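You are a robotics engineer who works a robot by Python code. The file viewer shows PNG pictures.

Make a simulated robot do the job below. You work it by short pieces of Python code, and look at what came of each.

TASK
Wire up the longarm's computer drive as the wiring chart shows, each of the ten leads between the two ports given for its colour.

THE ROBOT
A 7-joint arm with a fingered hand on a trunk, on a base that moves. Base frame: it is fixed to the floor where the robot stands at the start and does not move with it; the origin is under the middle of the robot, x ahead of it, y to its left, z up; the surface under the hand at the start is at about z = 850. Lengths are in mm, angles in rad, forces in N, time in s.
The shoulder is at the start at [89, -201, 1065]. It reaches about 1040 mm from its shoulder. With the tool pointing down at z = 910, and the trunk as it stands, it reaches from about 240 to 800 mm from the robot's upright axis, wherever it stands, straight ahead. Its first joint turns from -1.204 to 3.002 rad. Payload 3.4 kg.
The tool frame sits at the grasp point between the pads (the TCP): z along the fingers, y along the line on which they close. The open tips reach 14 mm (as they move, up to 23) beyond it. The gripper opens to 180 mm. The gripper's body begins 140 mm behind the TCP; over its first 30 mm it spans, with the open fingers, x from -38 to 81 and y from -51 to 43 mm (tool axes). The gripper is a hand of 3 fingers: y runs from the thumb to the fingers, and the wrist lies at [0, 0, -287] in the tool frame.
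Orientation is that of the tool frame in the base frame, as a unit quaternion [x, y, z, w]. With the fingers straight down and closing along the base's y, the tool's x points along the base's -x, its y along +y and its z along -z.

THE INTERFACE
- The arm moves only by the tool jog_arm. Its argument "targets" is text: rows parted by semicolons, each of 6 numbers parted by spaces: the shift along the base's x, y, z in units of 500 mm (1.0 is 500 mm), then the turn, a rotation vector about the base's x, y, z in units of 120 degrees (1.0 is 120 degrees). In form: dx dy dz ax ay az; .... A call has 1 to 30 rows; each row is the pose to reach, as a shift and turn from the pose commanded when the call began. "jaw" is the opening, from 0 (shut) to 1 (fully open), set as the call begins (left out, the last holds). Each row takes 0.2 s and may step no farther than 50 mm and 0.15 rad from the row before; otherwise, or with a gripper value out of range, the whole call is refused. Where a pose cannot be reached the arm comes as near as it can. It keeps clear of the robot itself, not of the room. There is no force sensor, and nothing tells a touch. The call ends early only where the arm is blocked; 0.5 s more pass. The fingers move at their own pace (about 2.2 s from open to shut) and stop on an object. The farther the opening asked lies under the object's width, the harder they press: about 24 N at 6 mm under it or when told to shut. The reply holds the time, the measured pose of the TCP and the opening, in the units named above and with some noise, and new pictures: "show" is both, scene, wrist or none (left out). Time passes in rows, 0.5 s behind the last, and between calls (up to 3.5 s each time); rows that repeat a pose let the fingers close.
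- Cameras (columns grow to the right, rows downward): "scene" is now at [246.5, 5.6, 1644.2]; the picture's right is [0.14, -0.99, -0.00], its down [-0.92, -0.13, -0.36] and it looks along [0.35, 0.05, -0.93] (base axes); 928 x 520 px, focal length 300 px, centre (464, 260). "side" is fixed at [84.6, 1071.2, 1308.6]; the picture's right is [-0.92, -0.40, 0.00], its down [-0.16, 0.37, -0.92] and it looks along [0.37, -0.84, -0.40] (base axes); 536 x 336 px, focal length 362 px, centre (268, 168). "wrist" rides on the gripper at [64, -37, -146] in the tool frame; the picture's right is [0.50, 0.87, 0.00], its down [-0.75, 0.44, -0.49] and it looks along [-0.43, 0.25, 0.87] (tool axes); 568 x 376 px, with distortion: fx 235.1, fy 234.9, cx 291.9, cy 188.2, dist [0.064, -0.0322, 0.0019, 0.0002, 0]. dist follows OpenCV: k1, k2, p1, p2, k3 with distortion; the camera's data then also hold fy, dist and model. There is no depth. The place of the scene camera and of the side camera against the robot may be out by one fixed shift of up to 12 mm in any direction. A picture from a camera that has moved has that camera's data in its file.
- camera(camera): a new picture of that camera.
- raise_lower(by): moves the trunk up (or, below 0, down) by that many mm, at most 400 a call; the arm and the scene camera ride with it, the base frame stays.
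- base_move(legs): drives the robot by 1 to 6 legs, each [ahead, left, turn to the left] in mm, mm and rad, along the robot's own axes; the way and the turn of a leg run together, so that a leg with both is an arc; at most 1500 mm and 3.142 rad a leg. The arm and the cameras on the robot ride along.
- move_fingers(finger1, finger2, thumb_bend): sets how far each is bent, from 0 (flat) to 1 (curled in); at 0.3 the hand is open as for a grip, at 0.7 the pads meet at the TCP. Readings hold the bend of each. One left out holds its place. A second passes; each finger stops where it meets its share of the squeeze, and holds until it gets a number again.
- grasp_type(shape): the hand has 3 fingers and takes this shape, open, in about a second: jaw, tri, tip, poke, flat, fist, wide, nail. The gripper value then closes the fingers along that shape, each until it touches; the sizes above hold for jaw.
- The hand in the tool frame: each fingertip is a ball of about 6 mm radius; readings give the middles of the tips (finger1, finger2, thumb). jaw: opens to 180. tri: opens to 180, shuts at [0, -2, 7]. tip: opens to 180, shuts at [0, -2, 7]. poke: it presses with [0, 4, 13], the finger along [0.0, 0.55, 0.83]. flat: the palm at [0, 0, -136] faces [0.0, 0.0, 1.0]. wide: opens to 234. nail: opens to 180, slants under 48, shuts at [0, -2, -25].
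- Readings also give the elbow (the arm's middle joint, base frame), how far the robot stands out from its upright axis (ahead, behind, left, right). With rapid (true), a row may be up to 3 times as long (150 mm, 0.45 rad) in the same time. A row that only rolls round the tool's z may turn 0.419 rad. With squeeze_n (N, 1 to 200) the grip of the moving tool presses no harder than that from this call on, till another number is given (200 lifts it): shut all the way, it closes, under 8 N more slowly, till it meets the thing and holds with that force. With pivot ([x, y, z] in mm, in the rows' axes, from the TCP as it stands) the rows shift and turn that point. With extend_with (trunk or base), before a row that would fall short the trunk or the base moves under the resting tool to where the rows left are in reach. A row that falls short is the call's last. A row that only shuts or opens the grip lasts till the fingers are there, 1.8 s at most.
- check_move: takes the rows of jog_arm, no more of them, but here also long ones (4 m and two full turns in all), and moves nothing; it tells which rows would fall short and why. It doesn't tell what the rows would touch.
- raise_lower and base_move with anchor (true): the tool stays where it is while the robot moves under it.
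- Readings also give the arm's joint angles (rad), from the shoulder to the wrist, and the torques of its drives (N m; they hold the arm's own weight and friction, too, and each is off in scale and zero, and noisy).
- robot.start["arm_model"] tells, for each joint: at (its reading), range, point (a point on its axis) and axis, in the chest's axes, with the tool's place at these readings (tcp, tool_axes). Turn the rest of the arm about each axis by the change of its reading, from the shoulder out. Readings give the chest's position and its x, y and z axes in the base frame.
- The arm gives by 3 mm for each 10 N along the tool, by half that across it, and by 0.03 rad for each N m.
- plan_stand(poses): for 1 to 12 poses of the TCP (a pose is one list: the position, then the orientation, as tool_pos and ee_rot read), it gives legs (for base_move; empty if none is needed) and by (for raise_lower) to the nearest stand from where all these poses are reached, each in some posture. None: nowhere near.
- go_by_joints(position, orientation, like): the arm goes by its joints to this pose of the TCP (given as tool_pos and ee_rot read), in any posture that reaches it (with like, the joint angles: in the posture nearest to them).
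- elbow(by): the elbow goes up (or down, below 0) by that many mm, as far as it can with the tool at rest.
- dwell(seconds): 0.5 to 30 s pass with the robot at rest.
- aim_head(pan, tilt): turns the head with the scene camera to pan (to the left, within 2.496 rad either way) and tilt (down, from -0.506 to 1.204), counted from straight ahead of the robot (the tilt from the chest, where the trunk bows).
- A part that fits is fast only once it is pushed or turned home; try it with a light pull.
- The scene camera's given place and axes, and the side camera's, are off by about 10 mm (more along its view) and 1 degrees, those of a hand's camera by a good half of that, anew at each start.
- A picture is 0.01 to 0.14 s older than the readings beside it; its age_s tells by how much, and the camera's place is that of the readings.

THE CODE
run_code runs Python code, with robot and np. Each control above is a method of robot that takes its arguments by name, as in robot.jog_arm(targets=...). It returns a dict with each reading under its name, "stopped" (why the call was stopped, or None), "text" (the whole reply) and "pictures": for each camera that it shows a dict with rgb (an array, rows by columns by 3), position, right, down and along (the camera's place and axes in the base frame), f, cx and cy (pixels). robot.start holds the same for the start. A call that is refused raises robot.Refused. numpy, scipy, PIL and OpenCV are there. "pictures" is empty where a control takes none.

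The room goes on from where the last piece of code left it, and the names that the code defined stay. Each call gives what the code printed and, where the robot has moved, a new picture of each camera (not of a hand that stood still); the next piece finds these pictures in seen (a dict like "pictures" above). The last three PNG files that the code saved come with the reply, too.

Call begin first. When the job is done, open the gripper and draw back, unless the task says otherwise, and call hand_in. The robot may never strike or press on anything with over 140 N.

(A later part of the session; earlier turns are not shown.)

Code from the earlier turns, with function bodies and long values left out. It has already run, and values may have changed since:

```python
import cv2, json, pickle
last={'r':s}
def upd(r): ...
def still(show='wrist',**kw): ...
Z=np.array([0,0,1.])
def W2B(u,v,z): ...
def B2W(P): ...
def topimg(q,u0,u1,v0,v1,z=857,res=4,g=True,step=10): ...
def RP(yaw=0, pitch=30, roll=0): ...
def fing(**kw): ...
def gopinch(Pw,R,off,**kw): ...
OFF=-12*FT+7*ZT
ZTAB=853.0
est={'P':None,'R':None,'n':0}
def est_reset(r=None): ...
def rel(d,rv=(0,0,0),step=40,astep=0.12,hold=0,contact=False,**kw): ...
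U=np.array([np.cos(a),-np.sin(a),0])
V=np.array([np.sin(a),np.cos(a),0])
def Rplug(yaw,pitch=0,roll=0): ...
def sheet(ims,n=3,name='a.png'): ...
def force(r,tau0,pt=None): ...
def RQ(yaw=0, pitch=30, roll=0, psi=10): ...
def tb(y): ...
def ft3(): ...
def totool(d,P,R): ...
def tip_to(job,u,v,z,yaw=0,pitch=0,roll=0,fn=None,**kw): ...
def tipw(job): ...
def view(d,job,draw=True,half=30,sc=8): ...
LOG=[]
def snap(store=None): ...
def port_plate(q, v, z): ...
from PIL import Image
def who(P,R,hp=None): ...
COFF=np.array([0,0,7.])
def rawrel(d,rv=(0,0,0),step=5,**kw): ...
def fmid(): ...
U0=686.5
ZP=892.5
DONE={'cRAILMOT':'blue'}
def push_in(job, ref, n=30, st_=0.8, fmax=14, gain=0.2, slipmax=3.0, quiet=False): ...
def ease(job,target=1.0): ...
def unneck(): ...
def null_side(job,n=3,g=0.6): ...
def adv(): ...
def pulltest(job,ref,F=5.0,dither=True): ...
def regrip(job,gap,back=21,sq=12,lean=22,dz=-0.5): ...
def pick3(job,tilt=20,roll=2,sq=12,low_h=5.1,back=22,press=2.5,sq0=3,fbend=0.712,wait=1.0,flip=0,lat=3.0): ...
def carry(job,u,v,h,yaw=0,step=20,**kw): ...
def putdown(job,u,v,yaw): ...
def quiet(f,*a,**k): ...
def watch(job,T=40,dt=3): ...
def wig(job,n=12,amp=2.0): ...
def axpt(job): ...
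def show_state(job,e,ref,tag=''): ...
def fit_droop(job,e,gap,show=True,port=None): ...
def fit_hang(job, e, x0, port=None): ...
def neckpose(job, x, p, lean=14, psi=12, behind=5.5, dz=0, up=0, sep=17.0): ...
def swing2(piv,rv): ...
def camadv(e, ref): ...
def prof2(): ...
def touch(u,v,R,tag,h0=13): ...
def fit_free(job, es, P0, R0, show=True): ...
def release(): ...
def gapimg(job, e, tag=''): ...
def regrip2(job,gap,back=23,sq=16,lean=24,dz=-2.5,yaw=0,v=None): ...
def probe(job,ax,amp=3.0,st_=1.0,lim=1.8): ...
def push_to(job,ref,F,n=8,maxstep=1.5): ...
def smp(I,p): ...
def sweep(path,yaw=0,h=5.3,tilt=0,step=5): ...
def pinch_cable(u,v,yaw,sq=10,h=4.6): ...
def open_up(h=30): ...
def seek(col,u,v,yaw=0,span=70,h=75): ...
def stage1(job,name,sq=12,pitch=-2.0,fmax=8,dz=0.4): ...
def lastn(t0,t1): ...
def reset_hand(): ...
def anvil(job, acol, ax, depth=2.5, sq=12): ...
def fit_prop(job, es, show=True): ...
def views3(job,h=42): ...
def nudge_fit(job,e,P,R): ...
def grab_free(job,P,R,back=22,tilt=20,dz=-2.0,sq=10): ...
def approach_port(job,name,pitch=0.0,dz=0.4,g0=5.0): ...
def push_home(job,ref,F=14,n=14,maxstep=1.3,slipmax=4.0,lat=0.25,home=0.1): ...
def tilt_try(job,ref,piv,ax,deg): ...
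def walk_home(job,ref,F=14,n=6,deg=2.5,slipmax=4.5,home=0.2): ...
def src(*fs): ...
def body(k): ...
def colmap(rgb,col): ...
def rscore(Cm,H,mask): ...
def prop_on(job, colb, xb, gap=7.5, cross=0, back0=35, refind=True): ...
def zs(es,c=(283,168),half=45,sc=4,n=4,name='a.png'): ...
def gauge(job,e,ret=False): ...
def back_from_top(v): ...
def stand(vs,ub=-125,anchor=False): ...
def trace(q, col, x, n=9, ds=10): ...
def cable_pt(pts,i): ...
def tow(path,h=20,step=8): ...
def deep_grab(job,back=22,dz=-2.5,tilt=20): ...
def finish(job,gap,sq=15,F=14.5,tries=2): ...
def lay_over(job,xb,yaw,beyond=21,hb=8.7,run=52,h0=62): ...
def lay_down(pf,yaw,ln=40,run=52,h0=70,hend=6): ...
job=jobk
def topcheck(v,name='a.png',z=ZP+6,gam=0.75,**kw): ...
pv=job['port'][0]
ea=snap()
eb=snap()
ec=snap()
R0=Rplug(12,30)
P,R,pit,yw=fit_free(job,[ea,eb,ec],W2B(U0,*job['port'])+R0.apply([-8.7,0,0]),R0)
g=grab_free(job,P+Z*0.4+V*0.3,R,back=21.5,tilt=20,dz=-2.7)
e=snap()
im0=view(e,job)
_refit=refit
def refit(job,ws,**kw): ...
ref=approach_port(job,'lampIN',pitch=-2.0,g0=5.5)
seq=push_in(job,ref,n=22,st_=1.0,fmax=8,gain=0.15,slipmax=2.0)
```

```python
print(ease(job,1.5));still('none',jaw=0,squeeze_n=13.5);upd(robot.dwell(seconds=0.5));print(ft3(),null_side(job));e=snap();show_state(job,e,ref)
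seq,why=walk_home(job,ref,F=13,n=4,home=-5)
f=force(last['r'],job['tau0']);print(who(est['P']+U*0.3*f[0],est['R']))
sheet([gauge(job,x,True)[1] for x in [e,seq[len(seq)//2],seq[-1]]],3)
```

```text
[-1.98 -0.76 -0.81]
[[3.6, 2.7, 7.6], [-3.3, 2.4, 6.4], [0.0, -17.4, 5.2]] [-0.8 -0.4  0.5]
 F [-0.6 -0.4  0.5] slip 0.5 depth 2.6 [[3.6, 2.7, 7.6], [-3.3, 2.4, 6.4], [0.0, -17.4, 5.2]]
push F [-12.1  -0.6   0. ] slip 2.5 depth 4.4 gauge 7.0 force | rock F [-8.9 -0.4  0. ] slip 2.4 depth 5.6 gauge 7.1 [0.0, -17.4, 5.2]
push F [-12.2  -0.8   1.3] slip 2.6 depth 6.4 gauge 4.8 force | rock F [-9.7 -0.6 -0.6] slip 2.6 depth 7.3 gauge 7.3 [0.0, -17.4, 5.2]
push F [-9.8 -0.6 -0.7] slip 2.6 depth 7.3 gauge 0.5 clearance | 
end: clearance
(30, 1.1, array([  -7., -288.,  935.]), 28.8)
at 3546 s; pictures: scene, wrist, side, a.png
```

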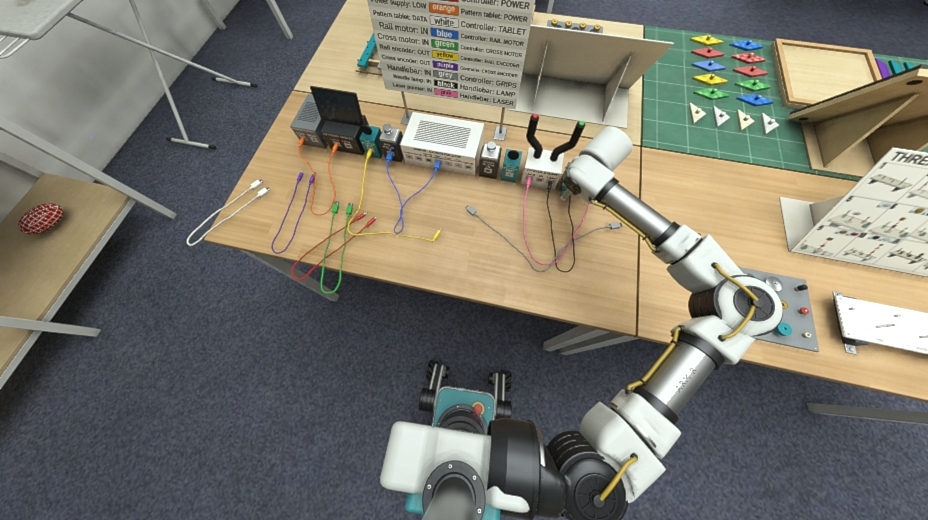

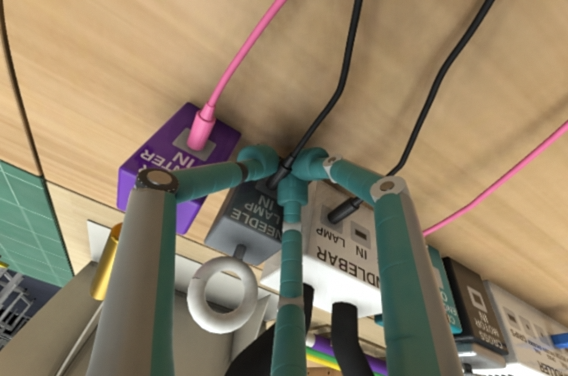

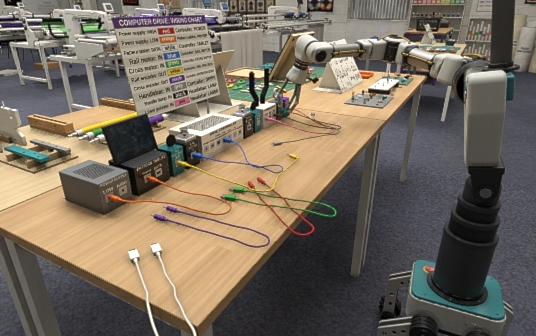

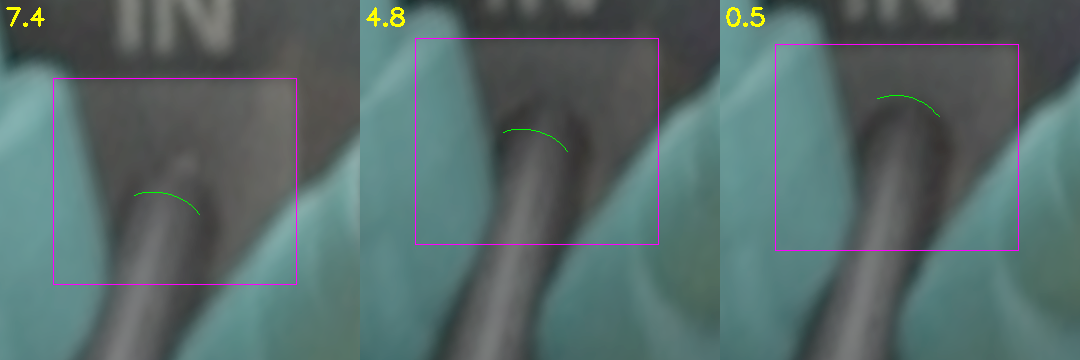

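```python
print(ease(job,0.5));release()
g=regrip2(job,0.8,back=25,sq=15,dz=-2.0);print(null_side(job));ref=snap();show_state(job,ref,ref)
seq,why=walk_home(job,ref,F=15,n=3,home=-5)
print(ease(job,0));null_side(job);e=pulltest(job,ref,5,dither=False)
sheet([gauge(job,x,True)[1] for x in [g[1],seq[0],seq[-1],e]],4,'b.png')
release();im=topcheck(job['port'][0],z=ZP+1)
```

```text
[-0.59 -1.1  -0.94]
fit [ 676.72 -306.8    -1.33] 0.52 [[6.6, 3.0, 6.6], [-5.5, 3.1, 7.6], [-0.3, -21.2, 6.6]]
fit [ 666.76 -309.94   -1.66] 0.51
4 N [[4.5, 2.5, 6.9], [-4.4, 2.9, 7.2], [-0.2, -17.4, 7.1]] [ 0.4 -1.7 -0.6]
10 N [[3.2, 0.5, 7.4], [-4.4, 2.9, 7.2], [-0.3, -17.4, 6.9]] [ 0.2 -2.  -0.3]
15 N [[1.6, 1.2, 5.7], [-2.4, 3.0, 6.5], [-0.2, -15.5, 5.6]] [-2.4 -2.   0. ]
[-6.7 -0.8  1. ]
 F [-6.7 -0.8  0.9] slip 0.0 depth 0.6 [[2.4, 0.4, 6.1], [-3.5, 2.3, 6.0], [0.0, -16.0, 6.4]]
push F [-4.5 -0.5  3.6] slip -0.5 depth 12.3 gauge 9.9 clearance | 
end: clearance
[ 0.76 -0.97  2.69]
pull (N, moved mm): [(1.9, -0.2), (2.5, -0.9), (2.7, -1.5), (1.5, -2.3)]
at 3594 s; pictures: scene, wrist, side, b.png, a.png
```

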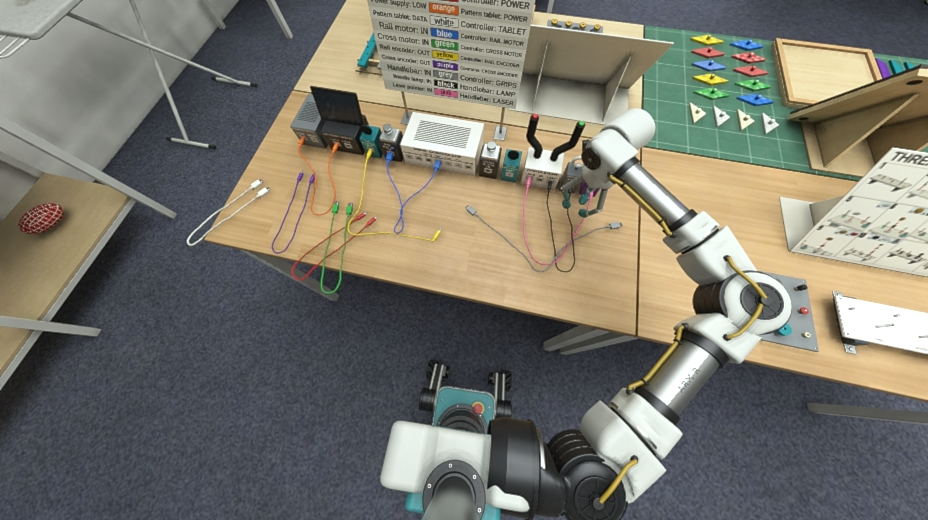

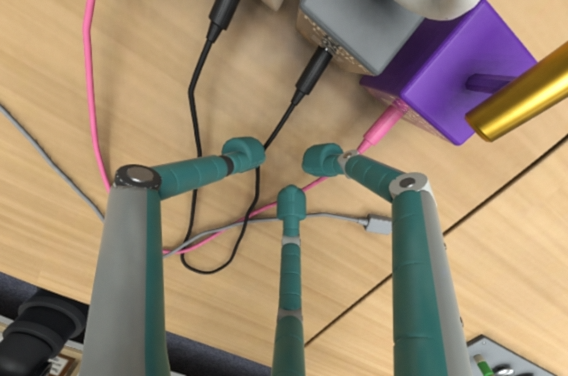

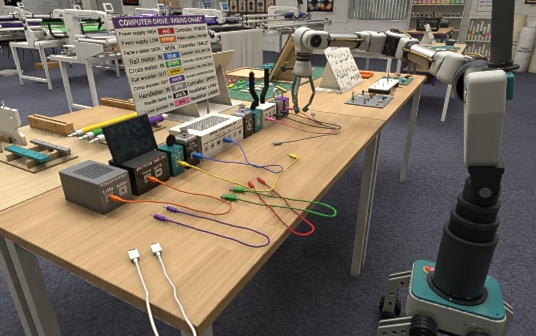

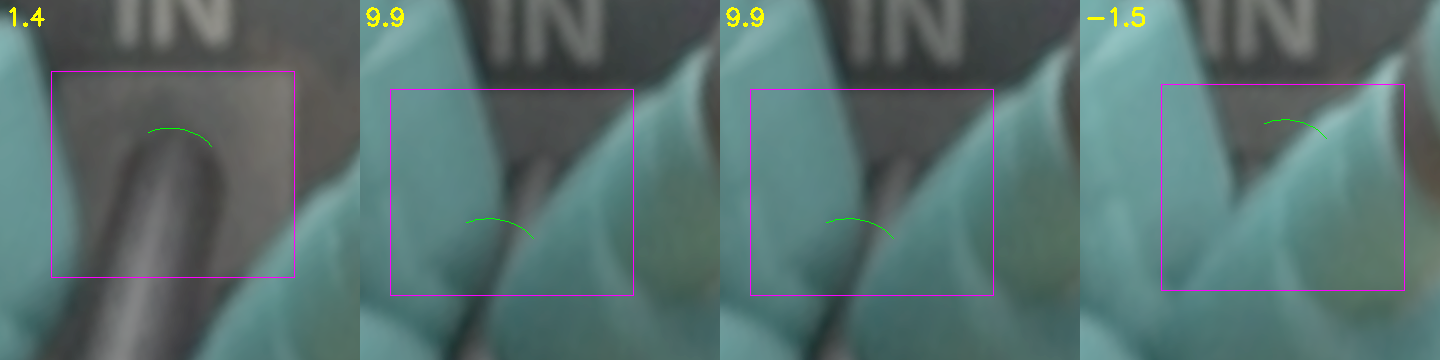

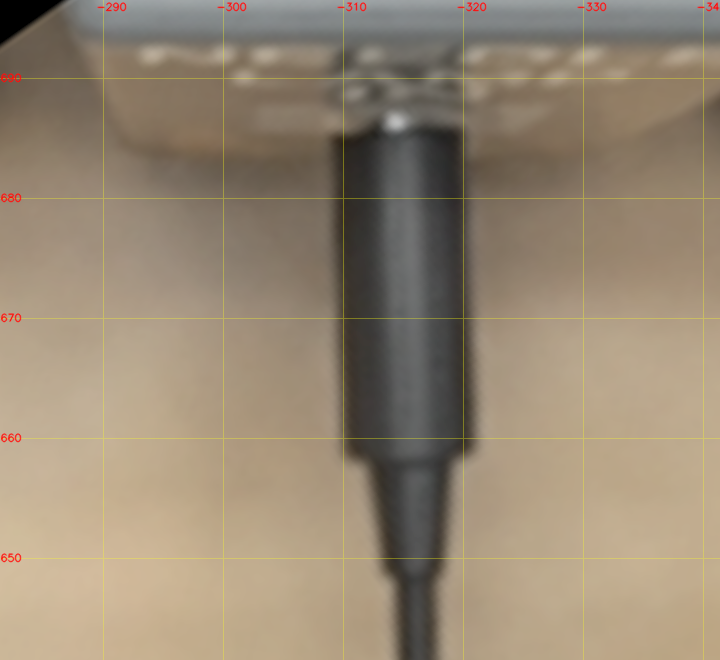

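```python
def regrip3(job,gap,back=23,sq=15,lean=24,dz=-2.2):
    k=job['k'];pv,pz=job['port'];z=ZP-0.3;R=RQ(0,lean,0,0);w=k['w']
    o=np.array([0,2.4-5.2-w/2-0.6,7.]);ub=U0-gap-back
    gopinch(W2B(ub-30,pv,z+34),R,o)
    still('none',squeeze_n=200);yt=2.3-(w+10.4)-3.0
    fing(finger1=0.68,finger2=0.68,thumb_bend=tb(yt-5));fing(finger1=0.705,finger2=0.705,thumb_bend=tb(yt))
    gopinch(W2B(ub-8,pv,z+15),R,o);e1=snap();p1=port_plate(e1['q'],pv,z)
    gopinch(W2B(ub-1,np.clip(p1[0],pv-1,pv+1),z+dz),R,o,step=5,contact=True);e2=snap();p2=port_plate(e2['q'],pv,z);print('plate',np.round(p1-[pv,z],1),np.round(p2-[pv,z],1))
    job['tau0']=np.array(e2['r']['joint torques']);job['Pin'],job['Rin']=totool(e2,W2B(U0-gap,*p2),Rplug(0));job['x']=np.array([U0-gap-k['L']/2,pv,0])
    for q_ in sorted({4,min(sq,10),sq}):
        still('none',jaw=0,squeeze_n=q_);upd(robot.dwell(seconds=0.5));print(q_,'N',ft3(),np.round(force(last['r'],job['tau0']),1))
    ref=snap();job['ty']=ft3()[2][1];return [e1,e2,ref]
gopinch(W2B(U0-82,pv-20,925),RQ(0,3,0,90),COFF)
g=regrip3(job,1.3,back=23,sq=14.5,dz=-2.4);print(null_side(job));ref=snap();show_state(job,ref,ref)
sheet([view(g[1],job),view(ref,job)],2)
```

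```text
plate [-0.4  0.9] [0.1 0.4]
4 N [[4.8, 1.6, 7.4], [-4.6, 2.1, 7.3], [-0.6, -19.4, 6.8]] [ 0.1 -0.5  0.1]
10 N [[4.4, 0.4, 6.9], [-4.3, 1.2, 7.5], [0.2, -18.1, 5.6]] [ 0.4 -0.6  0.4]
14.5 N [[4.0, 0.8, 6.4], [-2.7, 0.7, 7.1], [-0.2, -16.8, 5.7]] [ 0.  -0.5  0.3]
[-0.2 -0.3  0.4]
 F [-0.1 -0.3  0.4] slip 0.0 depth 7.7 [[4.0, 0.8, 6.4], [-2.7, 0.7, 7.1], [-0.2, -16.8, 5.7]]
at 3610 s; pictures: scene, wrist, side, a.png
```

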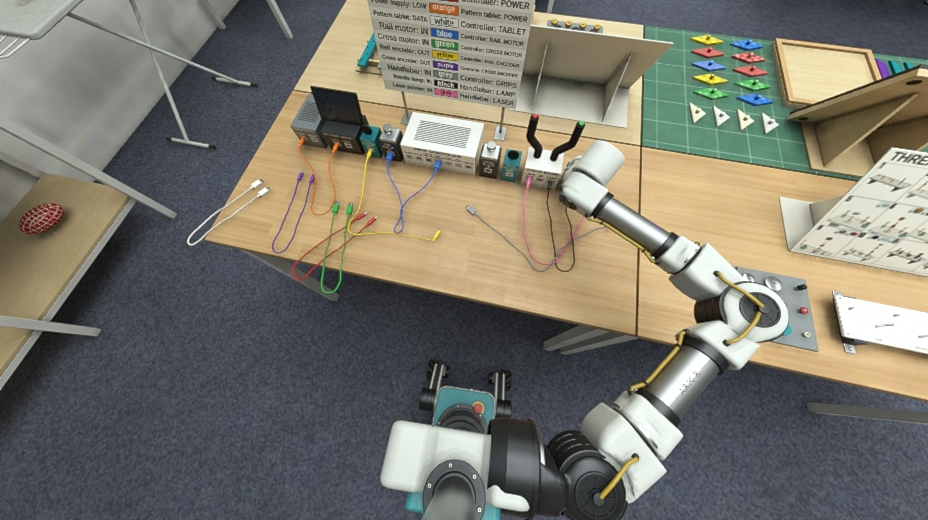

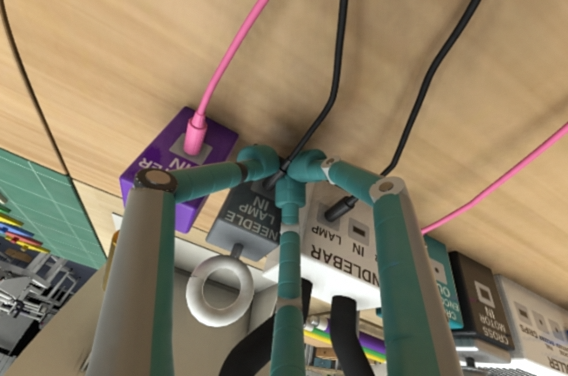

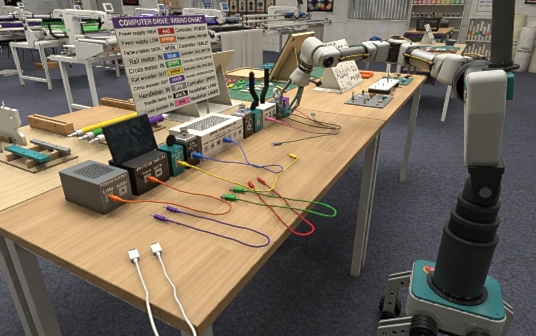

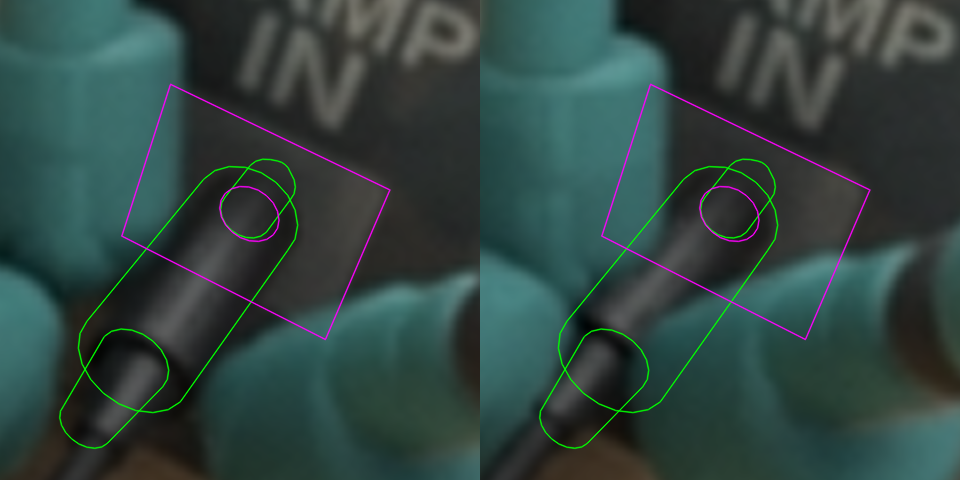

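```python
still('none',squeeze_n=200);fing(finger1=0.705,finger2=0.705,thumb_bend=tb(-22.3));rawrel(-Z*1.0+U*0.5);job['Pin']=job['Pin']+est['R'].inv().apply(-U*0.5+Z*0.2);e1=snap();job['tau0']=np.array(e1['r']['joint torques'])
for q_ in(4,10,14.5): still('none',jaw=0,squeeze_n=q_);upd(robot.dwell(seconds=0.5))
print(ft3(),null_side(job));ref=snap();job['ty']=ft3()[2][1];show_state(job,ref,ref)
seq,why=walk_home(job,ref,F=14,n=4,home=-5,slipmax=4.0)
sheet([view(ref,job),view(seq[0],job,draw=False),view(seq[-1],job,draw=False),cv2.resize(gauge(job,seq[-1],True)[1],(480,480))],4)
```

```text
[[3.9, 1.7, 7.4], [-5.4, 2.1, 6.9], [0.5, -17.4, 5.8]] [ 1.4 -0.2  0.3]
 F [ 1.4 -0.2  0.1] slip 0.0 depth 8.2 [[3.9, 1.7, 7.4], [-5.4, 2.1, 6.9], [0.5, -17.4, 5.8]]
push F [-13.7  -1.5  -0. ] slip 2.2 depth 9.2 gauge 6.5 force | rock F [-10.7  -2.    1.3] slip 1.9 depth 10.5 gauge 7.3 [0.5, -17.4, 5.8]
push F [-14.4  -1.6   1.6] slip 2.5 depth 9.9 gauge 6.5 force | rock F [-12.9  -2.4   1.7] slip 2.7 depth 10.2 gauge 9.9 [0.5, -17.4, 5.8]
push F [-14.3  -1.6   0.7] slip 3.0 depth 10.0 gauge 8.8 force | rock F [-10.6  -1.8  -0.4] slip 2.8 depth 11.4 gauge 8.4 [0.5, -17.4, 5.8]
push F [-12.8  -1.6   0.2] slip 3.1 depth 11.7 gauge 0.0 force | rock F [-9.4 -1.7 -1. ] slip 2.7 depth 13.2 gauge -0.5 [0.5, -17.4, 5.8]
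end: steps
at 3635 s; pictures: scene, wrist, side, a.png
```

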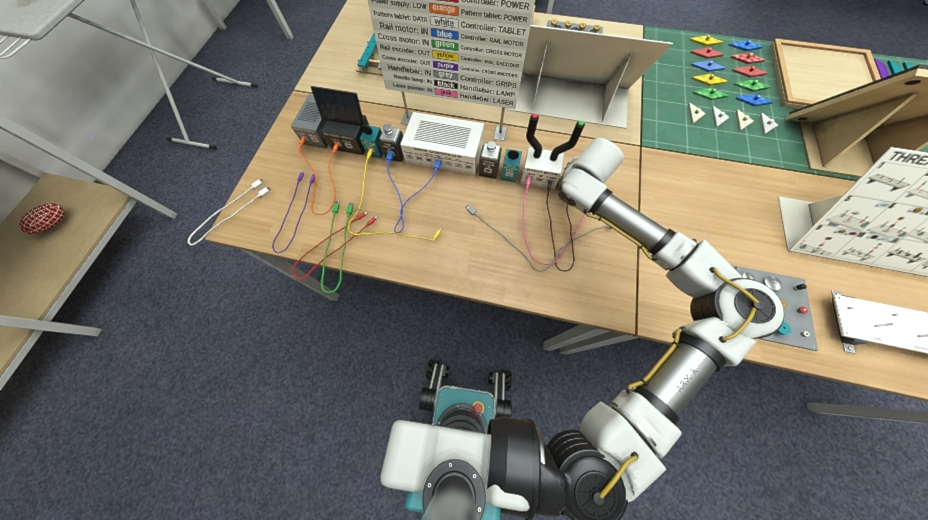

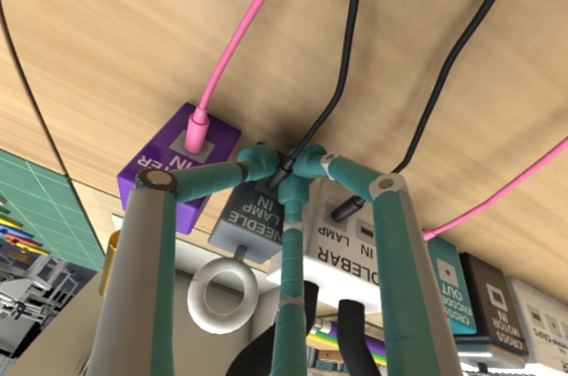

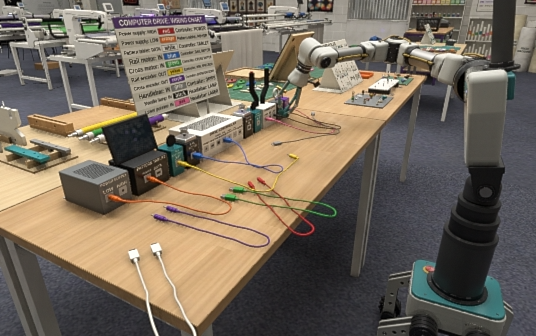

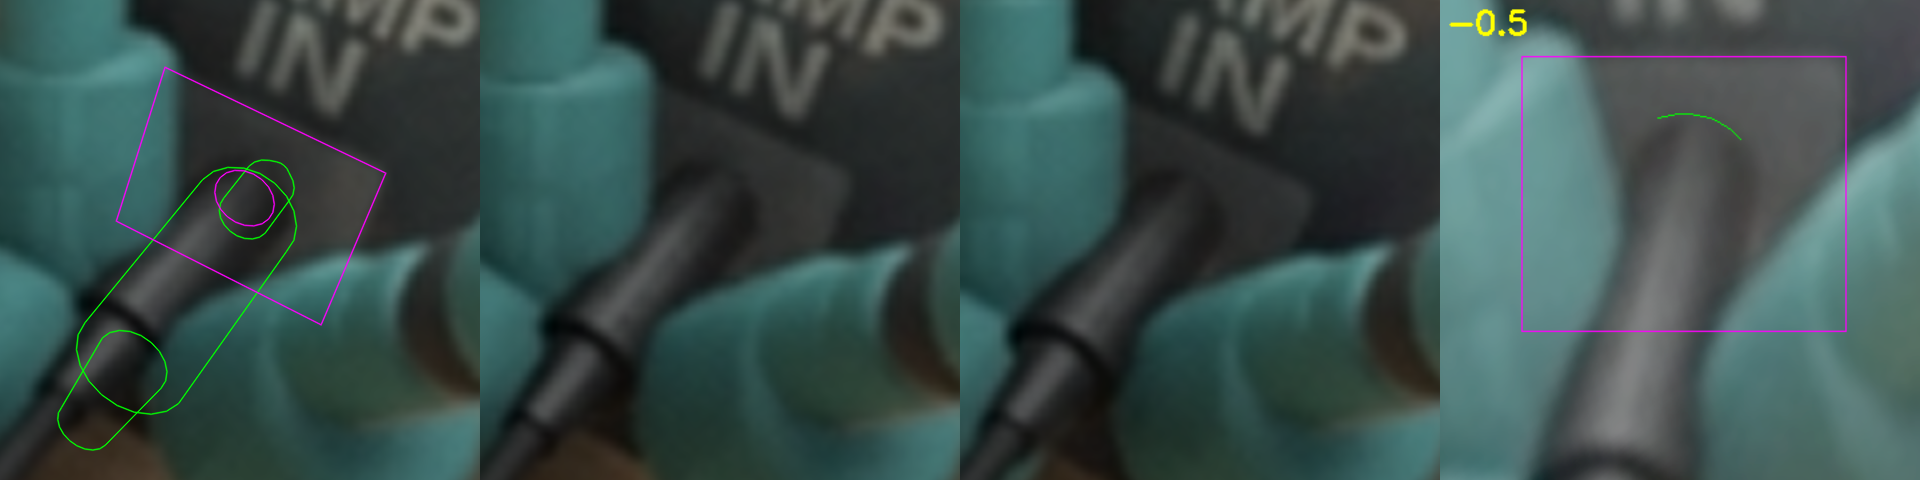

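```python
seq,why,g_=push_home(job,ref,14.5,slipmax=4.5)
print(ease(job,0));null_side(job);e=pulltest(job,ref,5,dither=False)
release();im=topcheck(job['port'][0],z=ZP+1)
```

```text
end: clearance
[-0.12 -1.61 -2.32]
pull (N, moved mm): [(3.6, 0.4), (4.2, 0.5), (-1.3, 10.6), (-1.0, 3.0), (0.7, 2.9), (-2.1, 0.9)]
at 3663 s; pictures: scene, wrist, side, a.png
```

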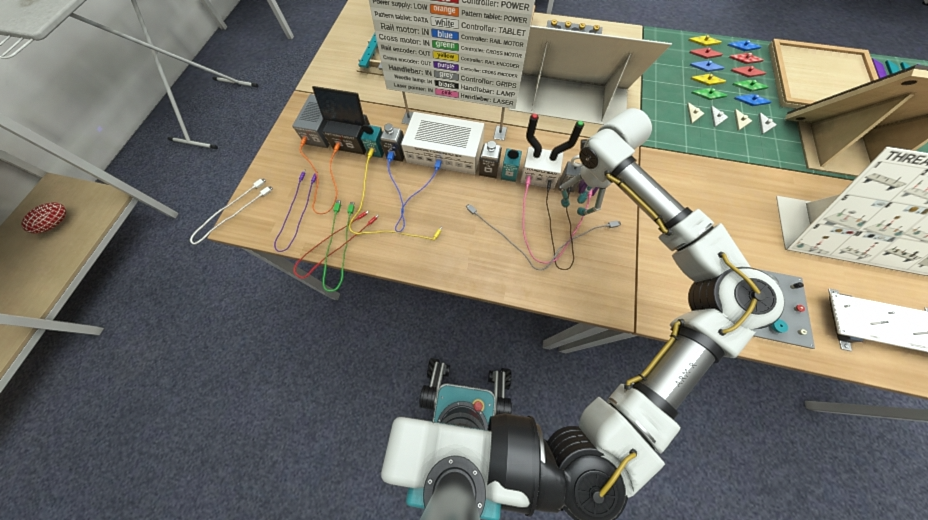

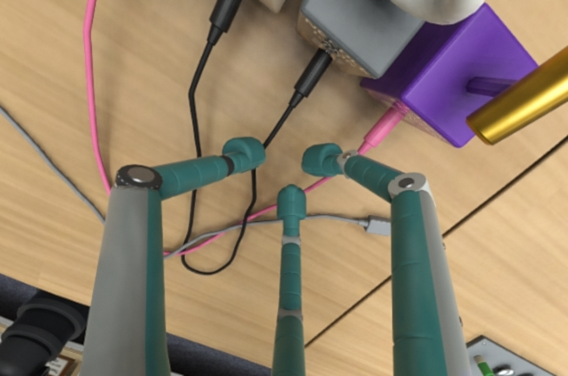

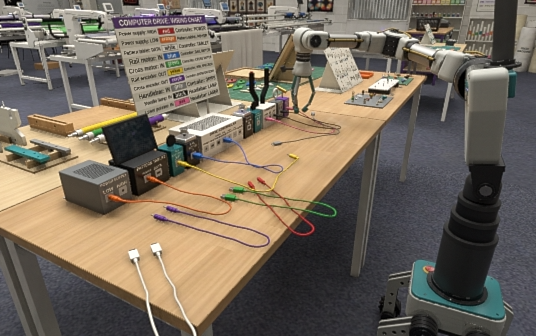

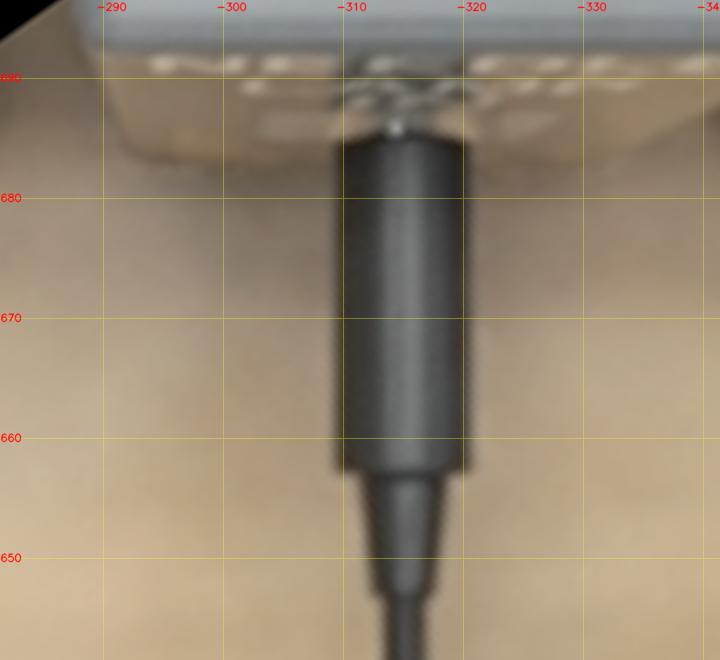

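```python
print(last['r']['robot x, y, heading'])
def port_views(job):
    pv=job['port'][0]
    if (RQ(0,15,0,0)*est['R'].inv()).magnitude()>1.9: gopinch(W2B(U0-82,pv-20,930),RQ(0,3,0,175),COFF);gopinch(W2B(U0-82,pv-10,930),RQ(0,5,0,90),COFF)
    gopinch(W2B(U0-80,pv,930),RQ(0,15,0,0),COFF)
    gopinch(W2B(U0-70,pv-22,918),RQ(0,20,25,-20),COFF);ea=snap()
    gopinch(W2B(U0-70,pv+10,918),RQ(0,20,-25,-10),COFF);eb=snap()
    gopinch(W2B(U0-62,pv,915),RQ(0,30,0,0),COFF);ec=snap();return [ea,eb,ec]
et=LOG[-1];es=port_views(job)
R0=Rplug(0,-4);P,R,pit,yw=fit_free(job,es,W2B(U0,*job['port'])+R0.apply([-1.3,0,0]),R0)
```

```text
[-134.8, -126.1, -0.005]
front [-1.9  0.1  0.4] pitch -4.4 yaw 0.2 score 4.00 [array([-2.2,  1.6]), array([1.1, 0.9]), array([-0.5,  0.7])]
at 3676 s; pictures: scene, wrist, side, a.png
```

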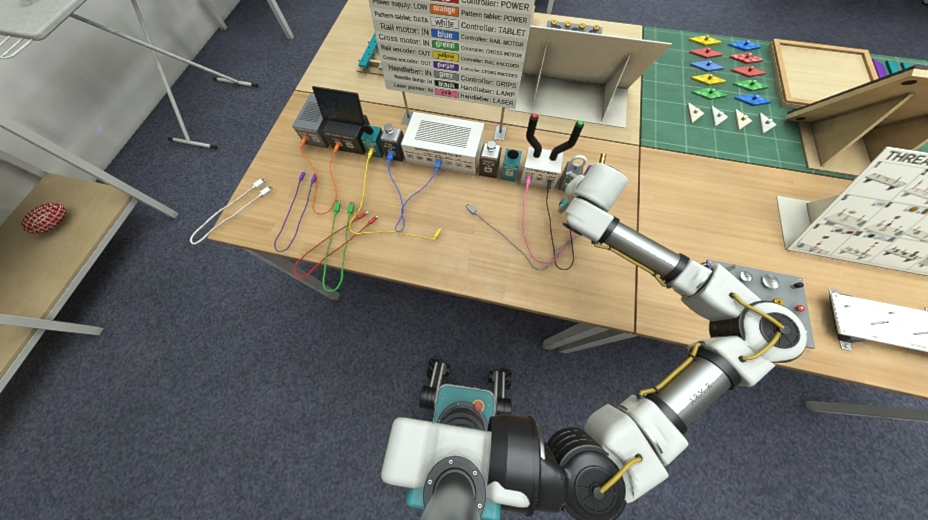

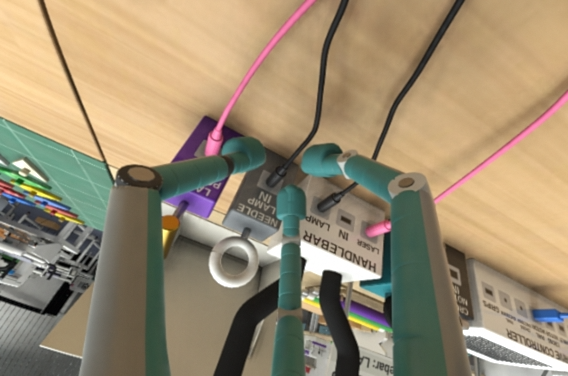

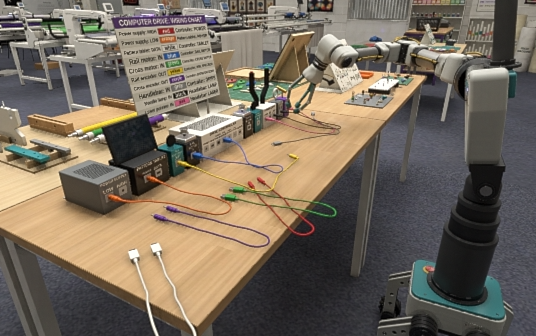

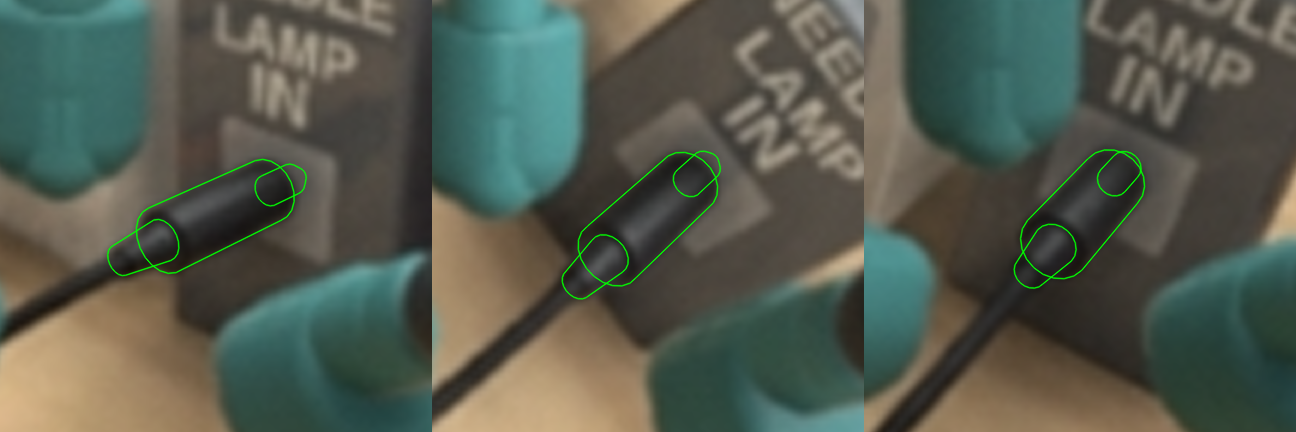

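```python
g=regrip3(job,1.7,back=23,sq=14,lean=21,dz=-0.3);ref=snap();job['Pin'],job['Rin']=totool(g[1],P+Z*0.5,R);job['Pin']=job['Pin']+[0,0.5,0]
piv=W2B(U0+3,job['port'][0],ZP)
ims=[view(g[1],job),view(ref,job)]
for i in range(2): swing2(piv,-V*np.radians(2.0));e=snap();show_state(job,e,ref,'level')
print(B2W((est['R']*job['Rin']).apply([1,0,0])));ims.append(view(e,job))
sheet(ims,3)
```

```text
plate [0.3 1.6] [0.4 0.5]
4 N [[5.2, 1.5, 7.7], [-3.8, 2.3, 6.8], [-0.1, -19.7, 7.3]] [ 0.2 -0.4 -0.8]
10 N [[3.6, 1.2, 7.3], [-4.2, 1.1, 6.9], [0.4, -18.4, 6.6]] [ 0.3 -0.6 -1. ]
14 N [[3.6, 1.2, 7.3], [-2.8, 1.4, 7.0], [0.1, -17.9, 5.7]] [ 0.2 -0.6 -1. ]
level F [ 0.4 -0.8  0.6] slip -0.2 depth 7.5 [[3.6, 1.2, 7.3], [-2.8, 1.4, 7.0], [0.1, -17.9, 5.7]]
level F [ 0.4 -0.6  0.2] slip -0.2 depth 7.5 [[3.6, 1.2, 7.3], [-2.8, 1.4, 7.0], [0.1, -17.9, 5.7]]
[ 1.    0.   -0.01]
at 3688 s; pictures: scene, wrist, side, a.png
```

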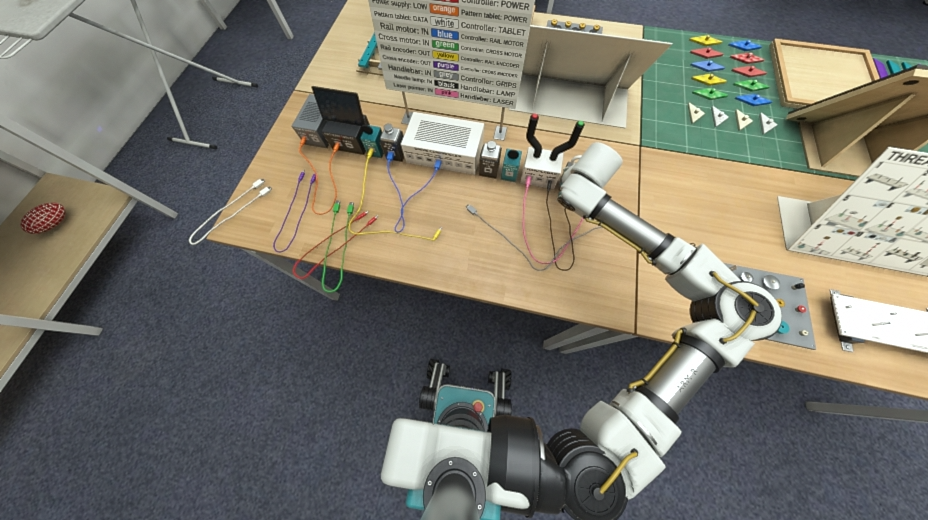

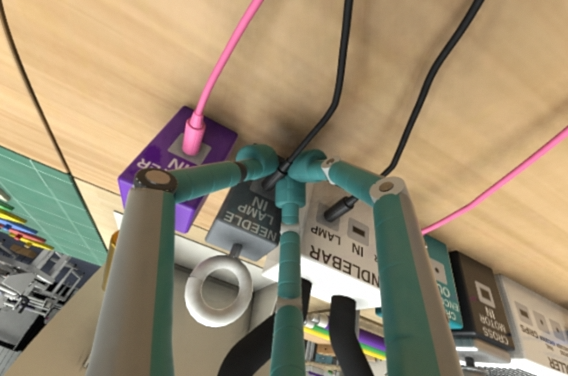

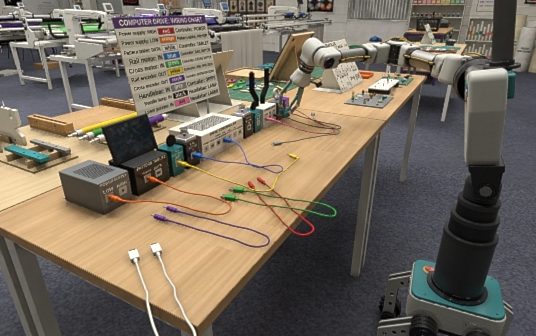

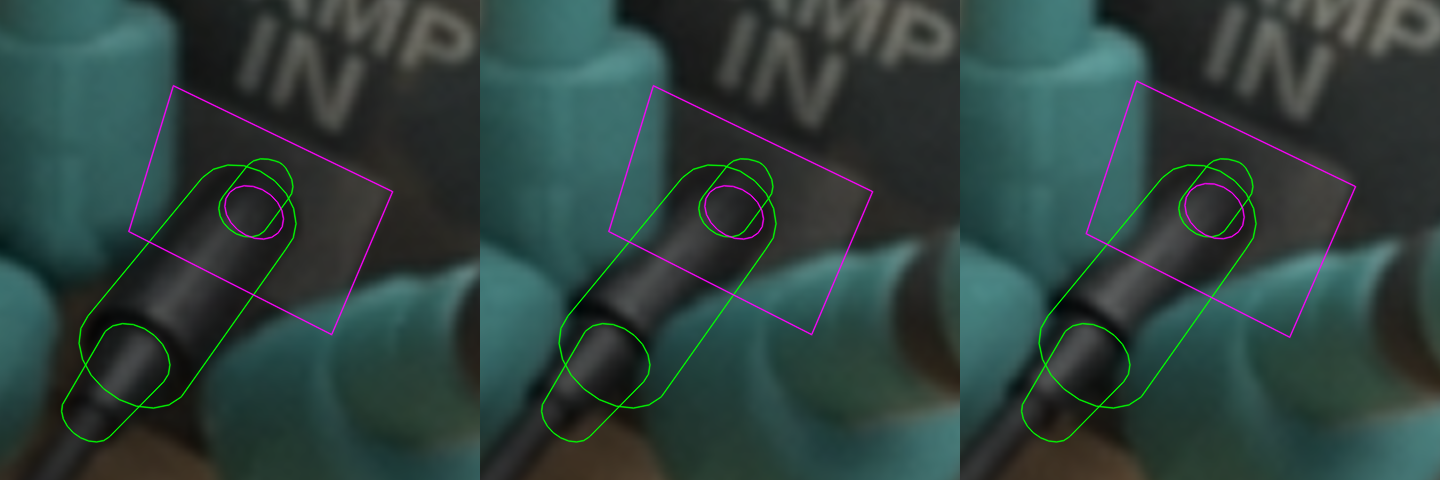

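```python
swing2(piv,Z*np.radians(1.5));e=snap();show_state(job,e,ref,'yaw')
seq,why=walk_home(job,ref,F=15,n=3,home=-5,slipmax=4.2,deg=2.5);print(last['r']['robot x, y, heading'])
print(ease(job,0))
sheet([view(x,job,draw=False) for x in (e,seq[0],seq[-1],snap())],4,'b.png')
release();im=topcheck(job['port'][0],z=ZP+1)
```

```text
yaw F [-1.5  0.4 -0.1] slip -0.1 depth 6.8 [[3.6, 1.2, 7.3], [-2.8, 1.4, 7.0], [0.1, -17.9, 5.7]]
push F [-14.4  -0.9   0.8] slip 2.7 depth 10.0 gauge 7.2 force | rock F [-13.   -0.8   1. ] slip 3.1 depth 10.1 gauge 0.1 [0.1, -17.9, 5.7]
push F [-15.   -0.7   0.8] slip 3.4 depth 10.0 gauge 7.6 force | rock F [-14.   -1.2   1.6] slip 3.7 depth 10.0 gauge -0.2 [0.1, -17.9, 5.7]
push F [-15.1  -1.    2.2] slip 3.9 depth 9.9 gauge -0.1 force | rock F [-11.2  -2.    0.5] slip 4.4 depth 10.8 gauge 6.4 [-0.1, -17.3, 5.8]
end: steps
[-134.8, -126.1, -0.005]
[-0.5  -2.66 -0.71]
at 3720 s; pictures: scene, wrist, side, b.png, a.png
```

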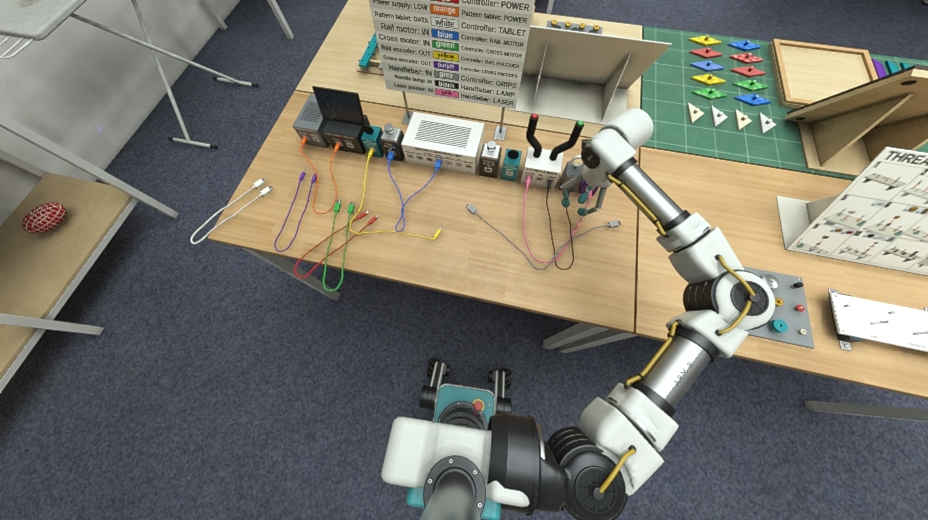

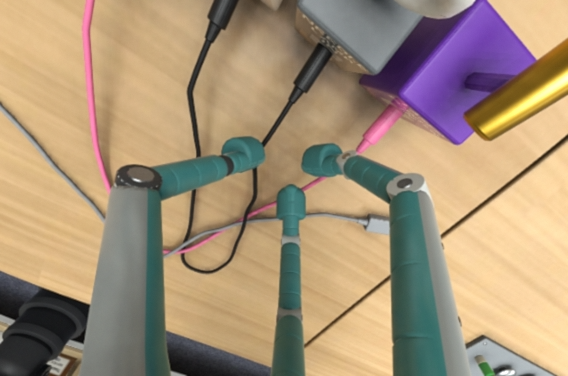

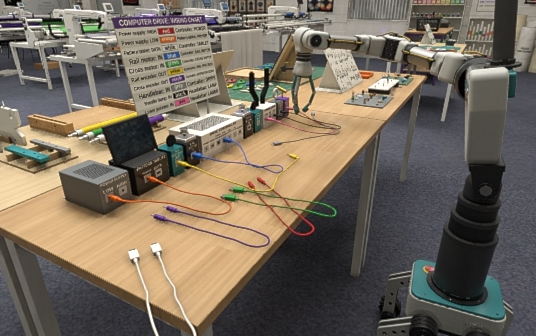

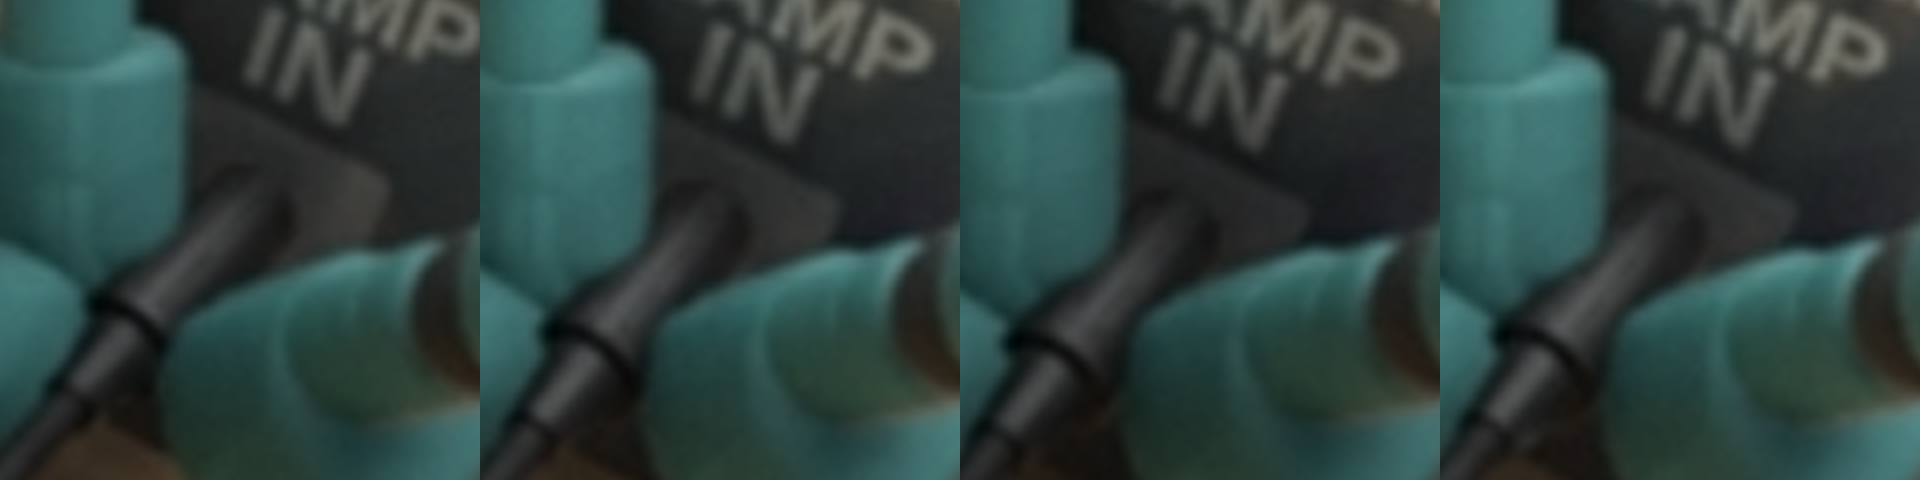

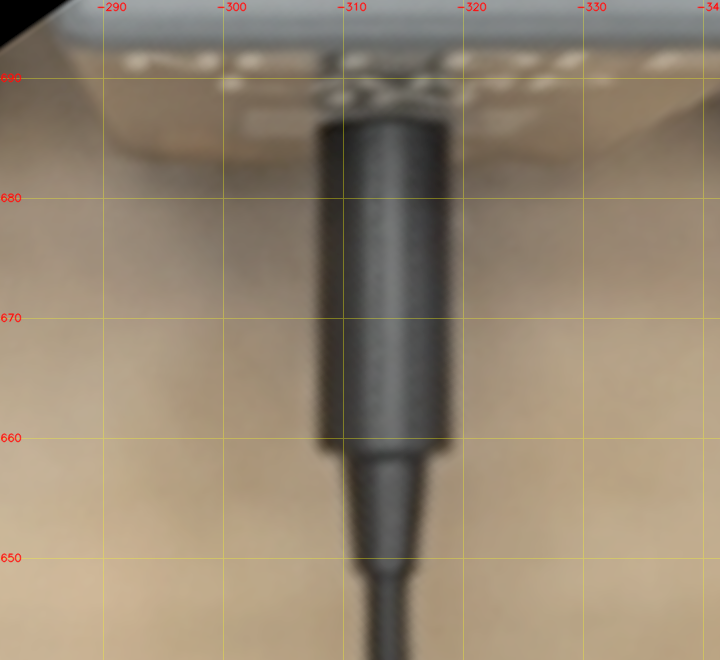

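```python
DONE['lampIN']='black'
back_from_top(-312)
gopinch(W2B(470,-300,ZTAB+190),RP(0,3),OFF,step=25);d=snap()
im1=topimg(d['q'],360,620,-500,-140,z=ZTAB+3,res=3,step=20)
gopinch(W2B(560,-300,ZTAB+200),RP(0,-3),OFF,step=25);d2=snap()
im2=topimg(d2['q'],400,660,-500,-140,z=ZTAB+3,res=3,step=20)
Image.fromarray(im1).save('a.png');Image.fromarray(im2).save('b.png')
```

```text
at 3731 s; pictures: scene, wrist, side, a.png, b.png
```

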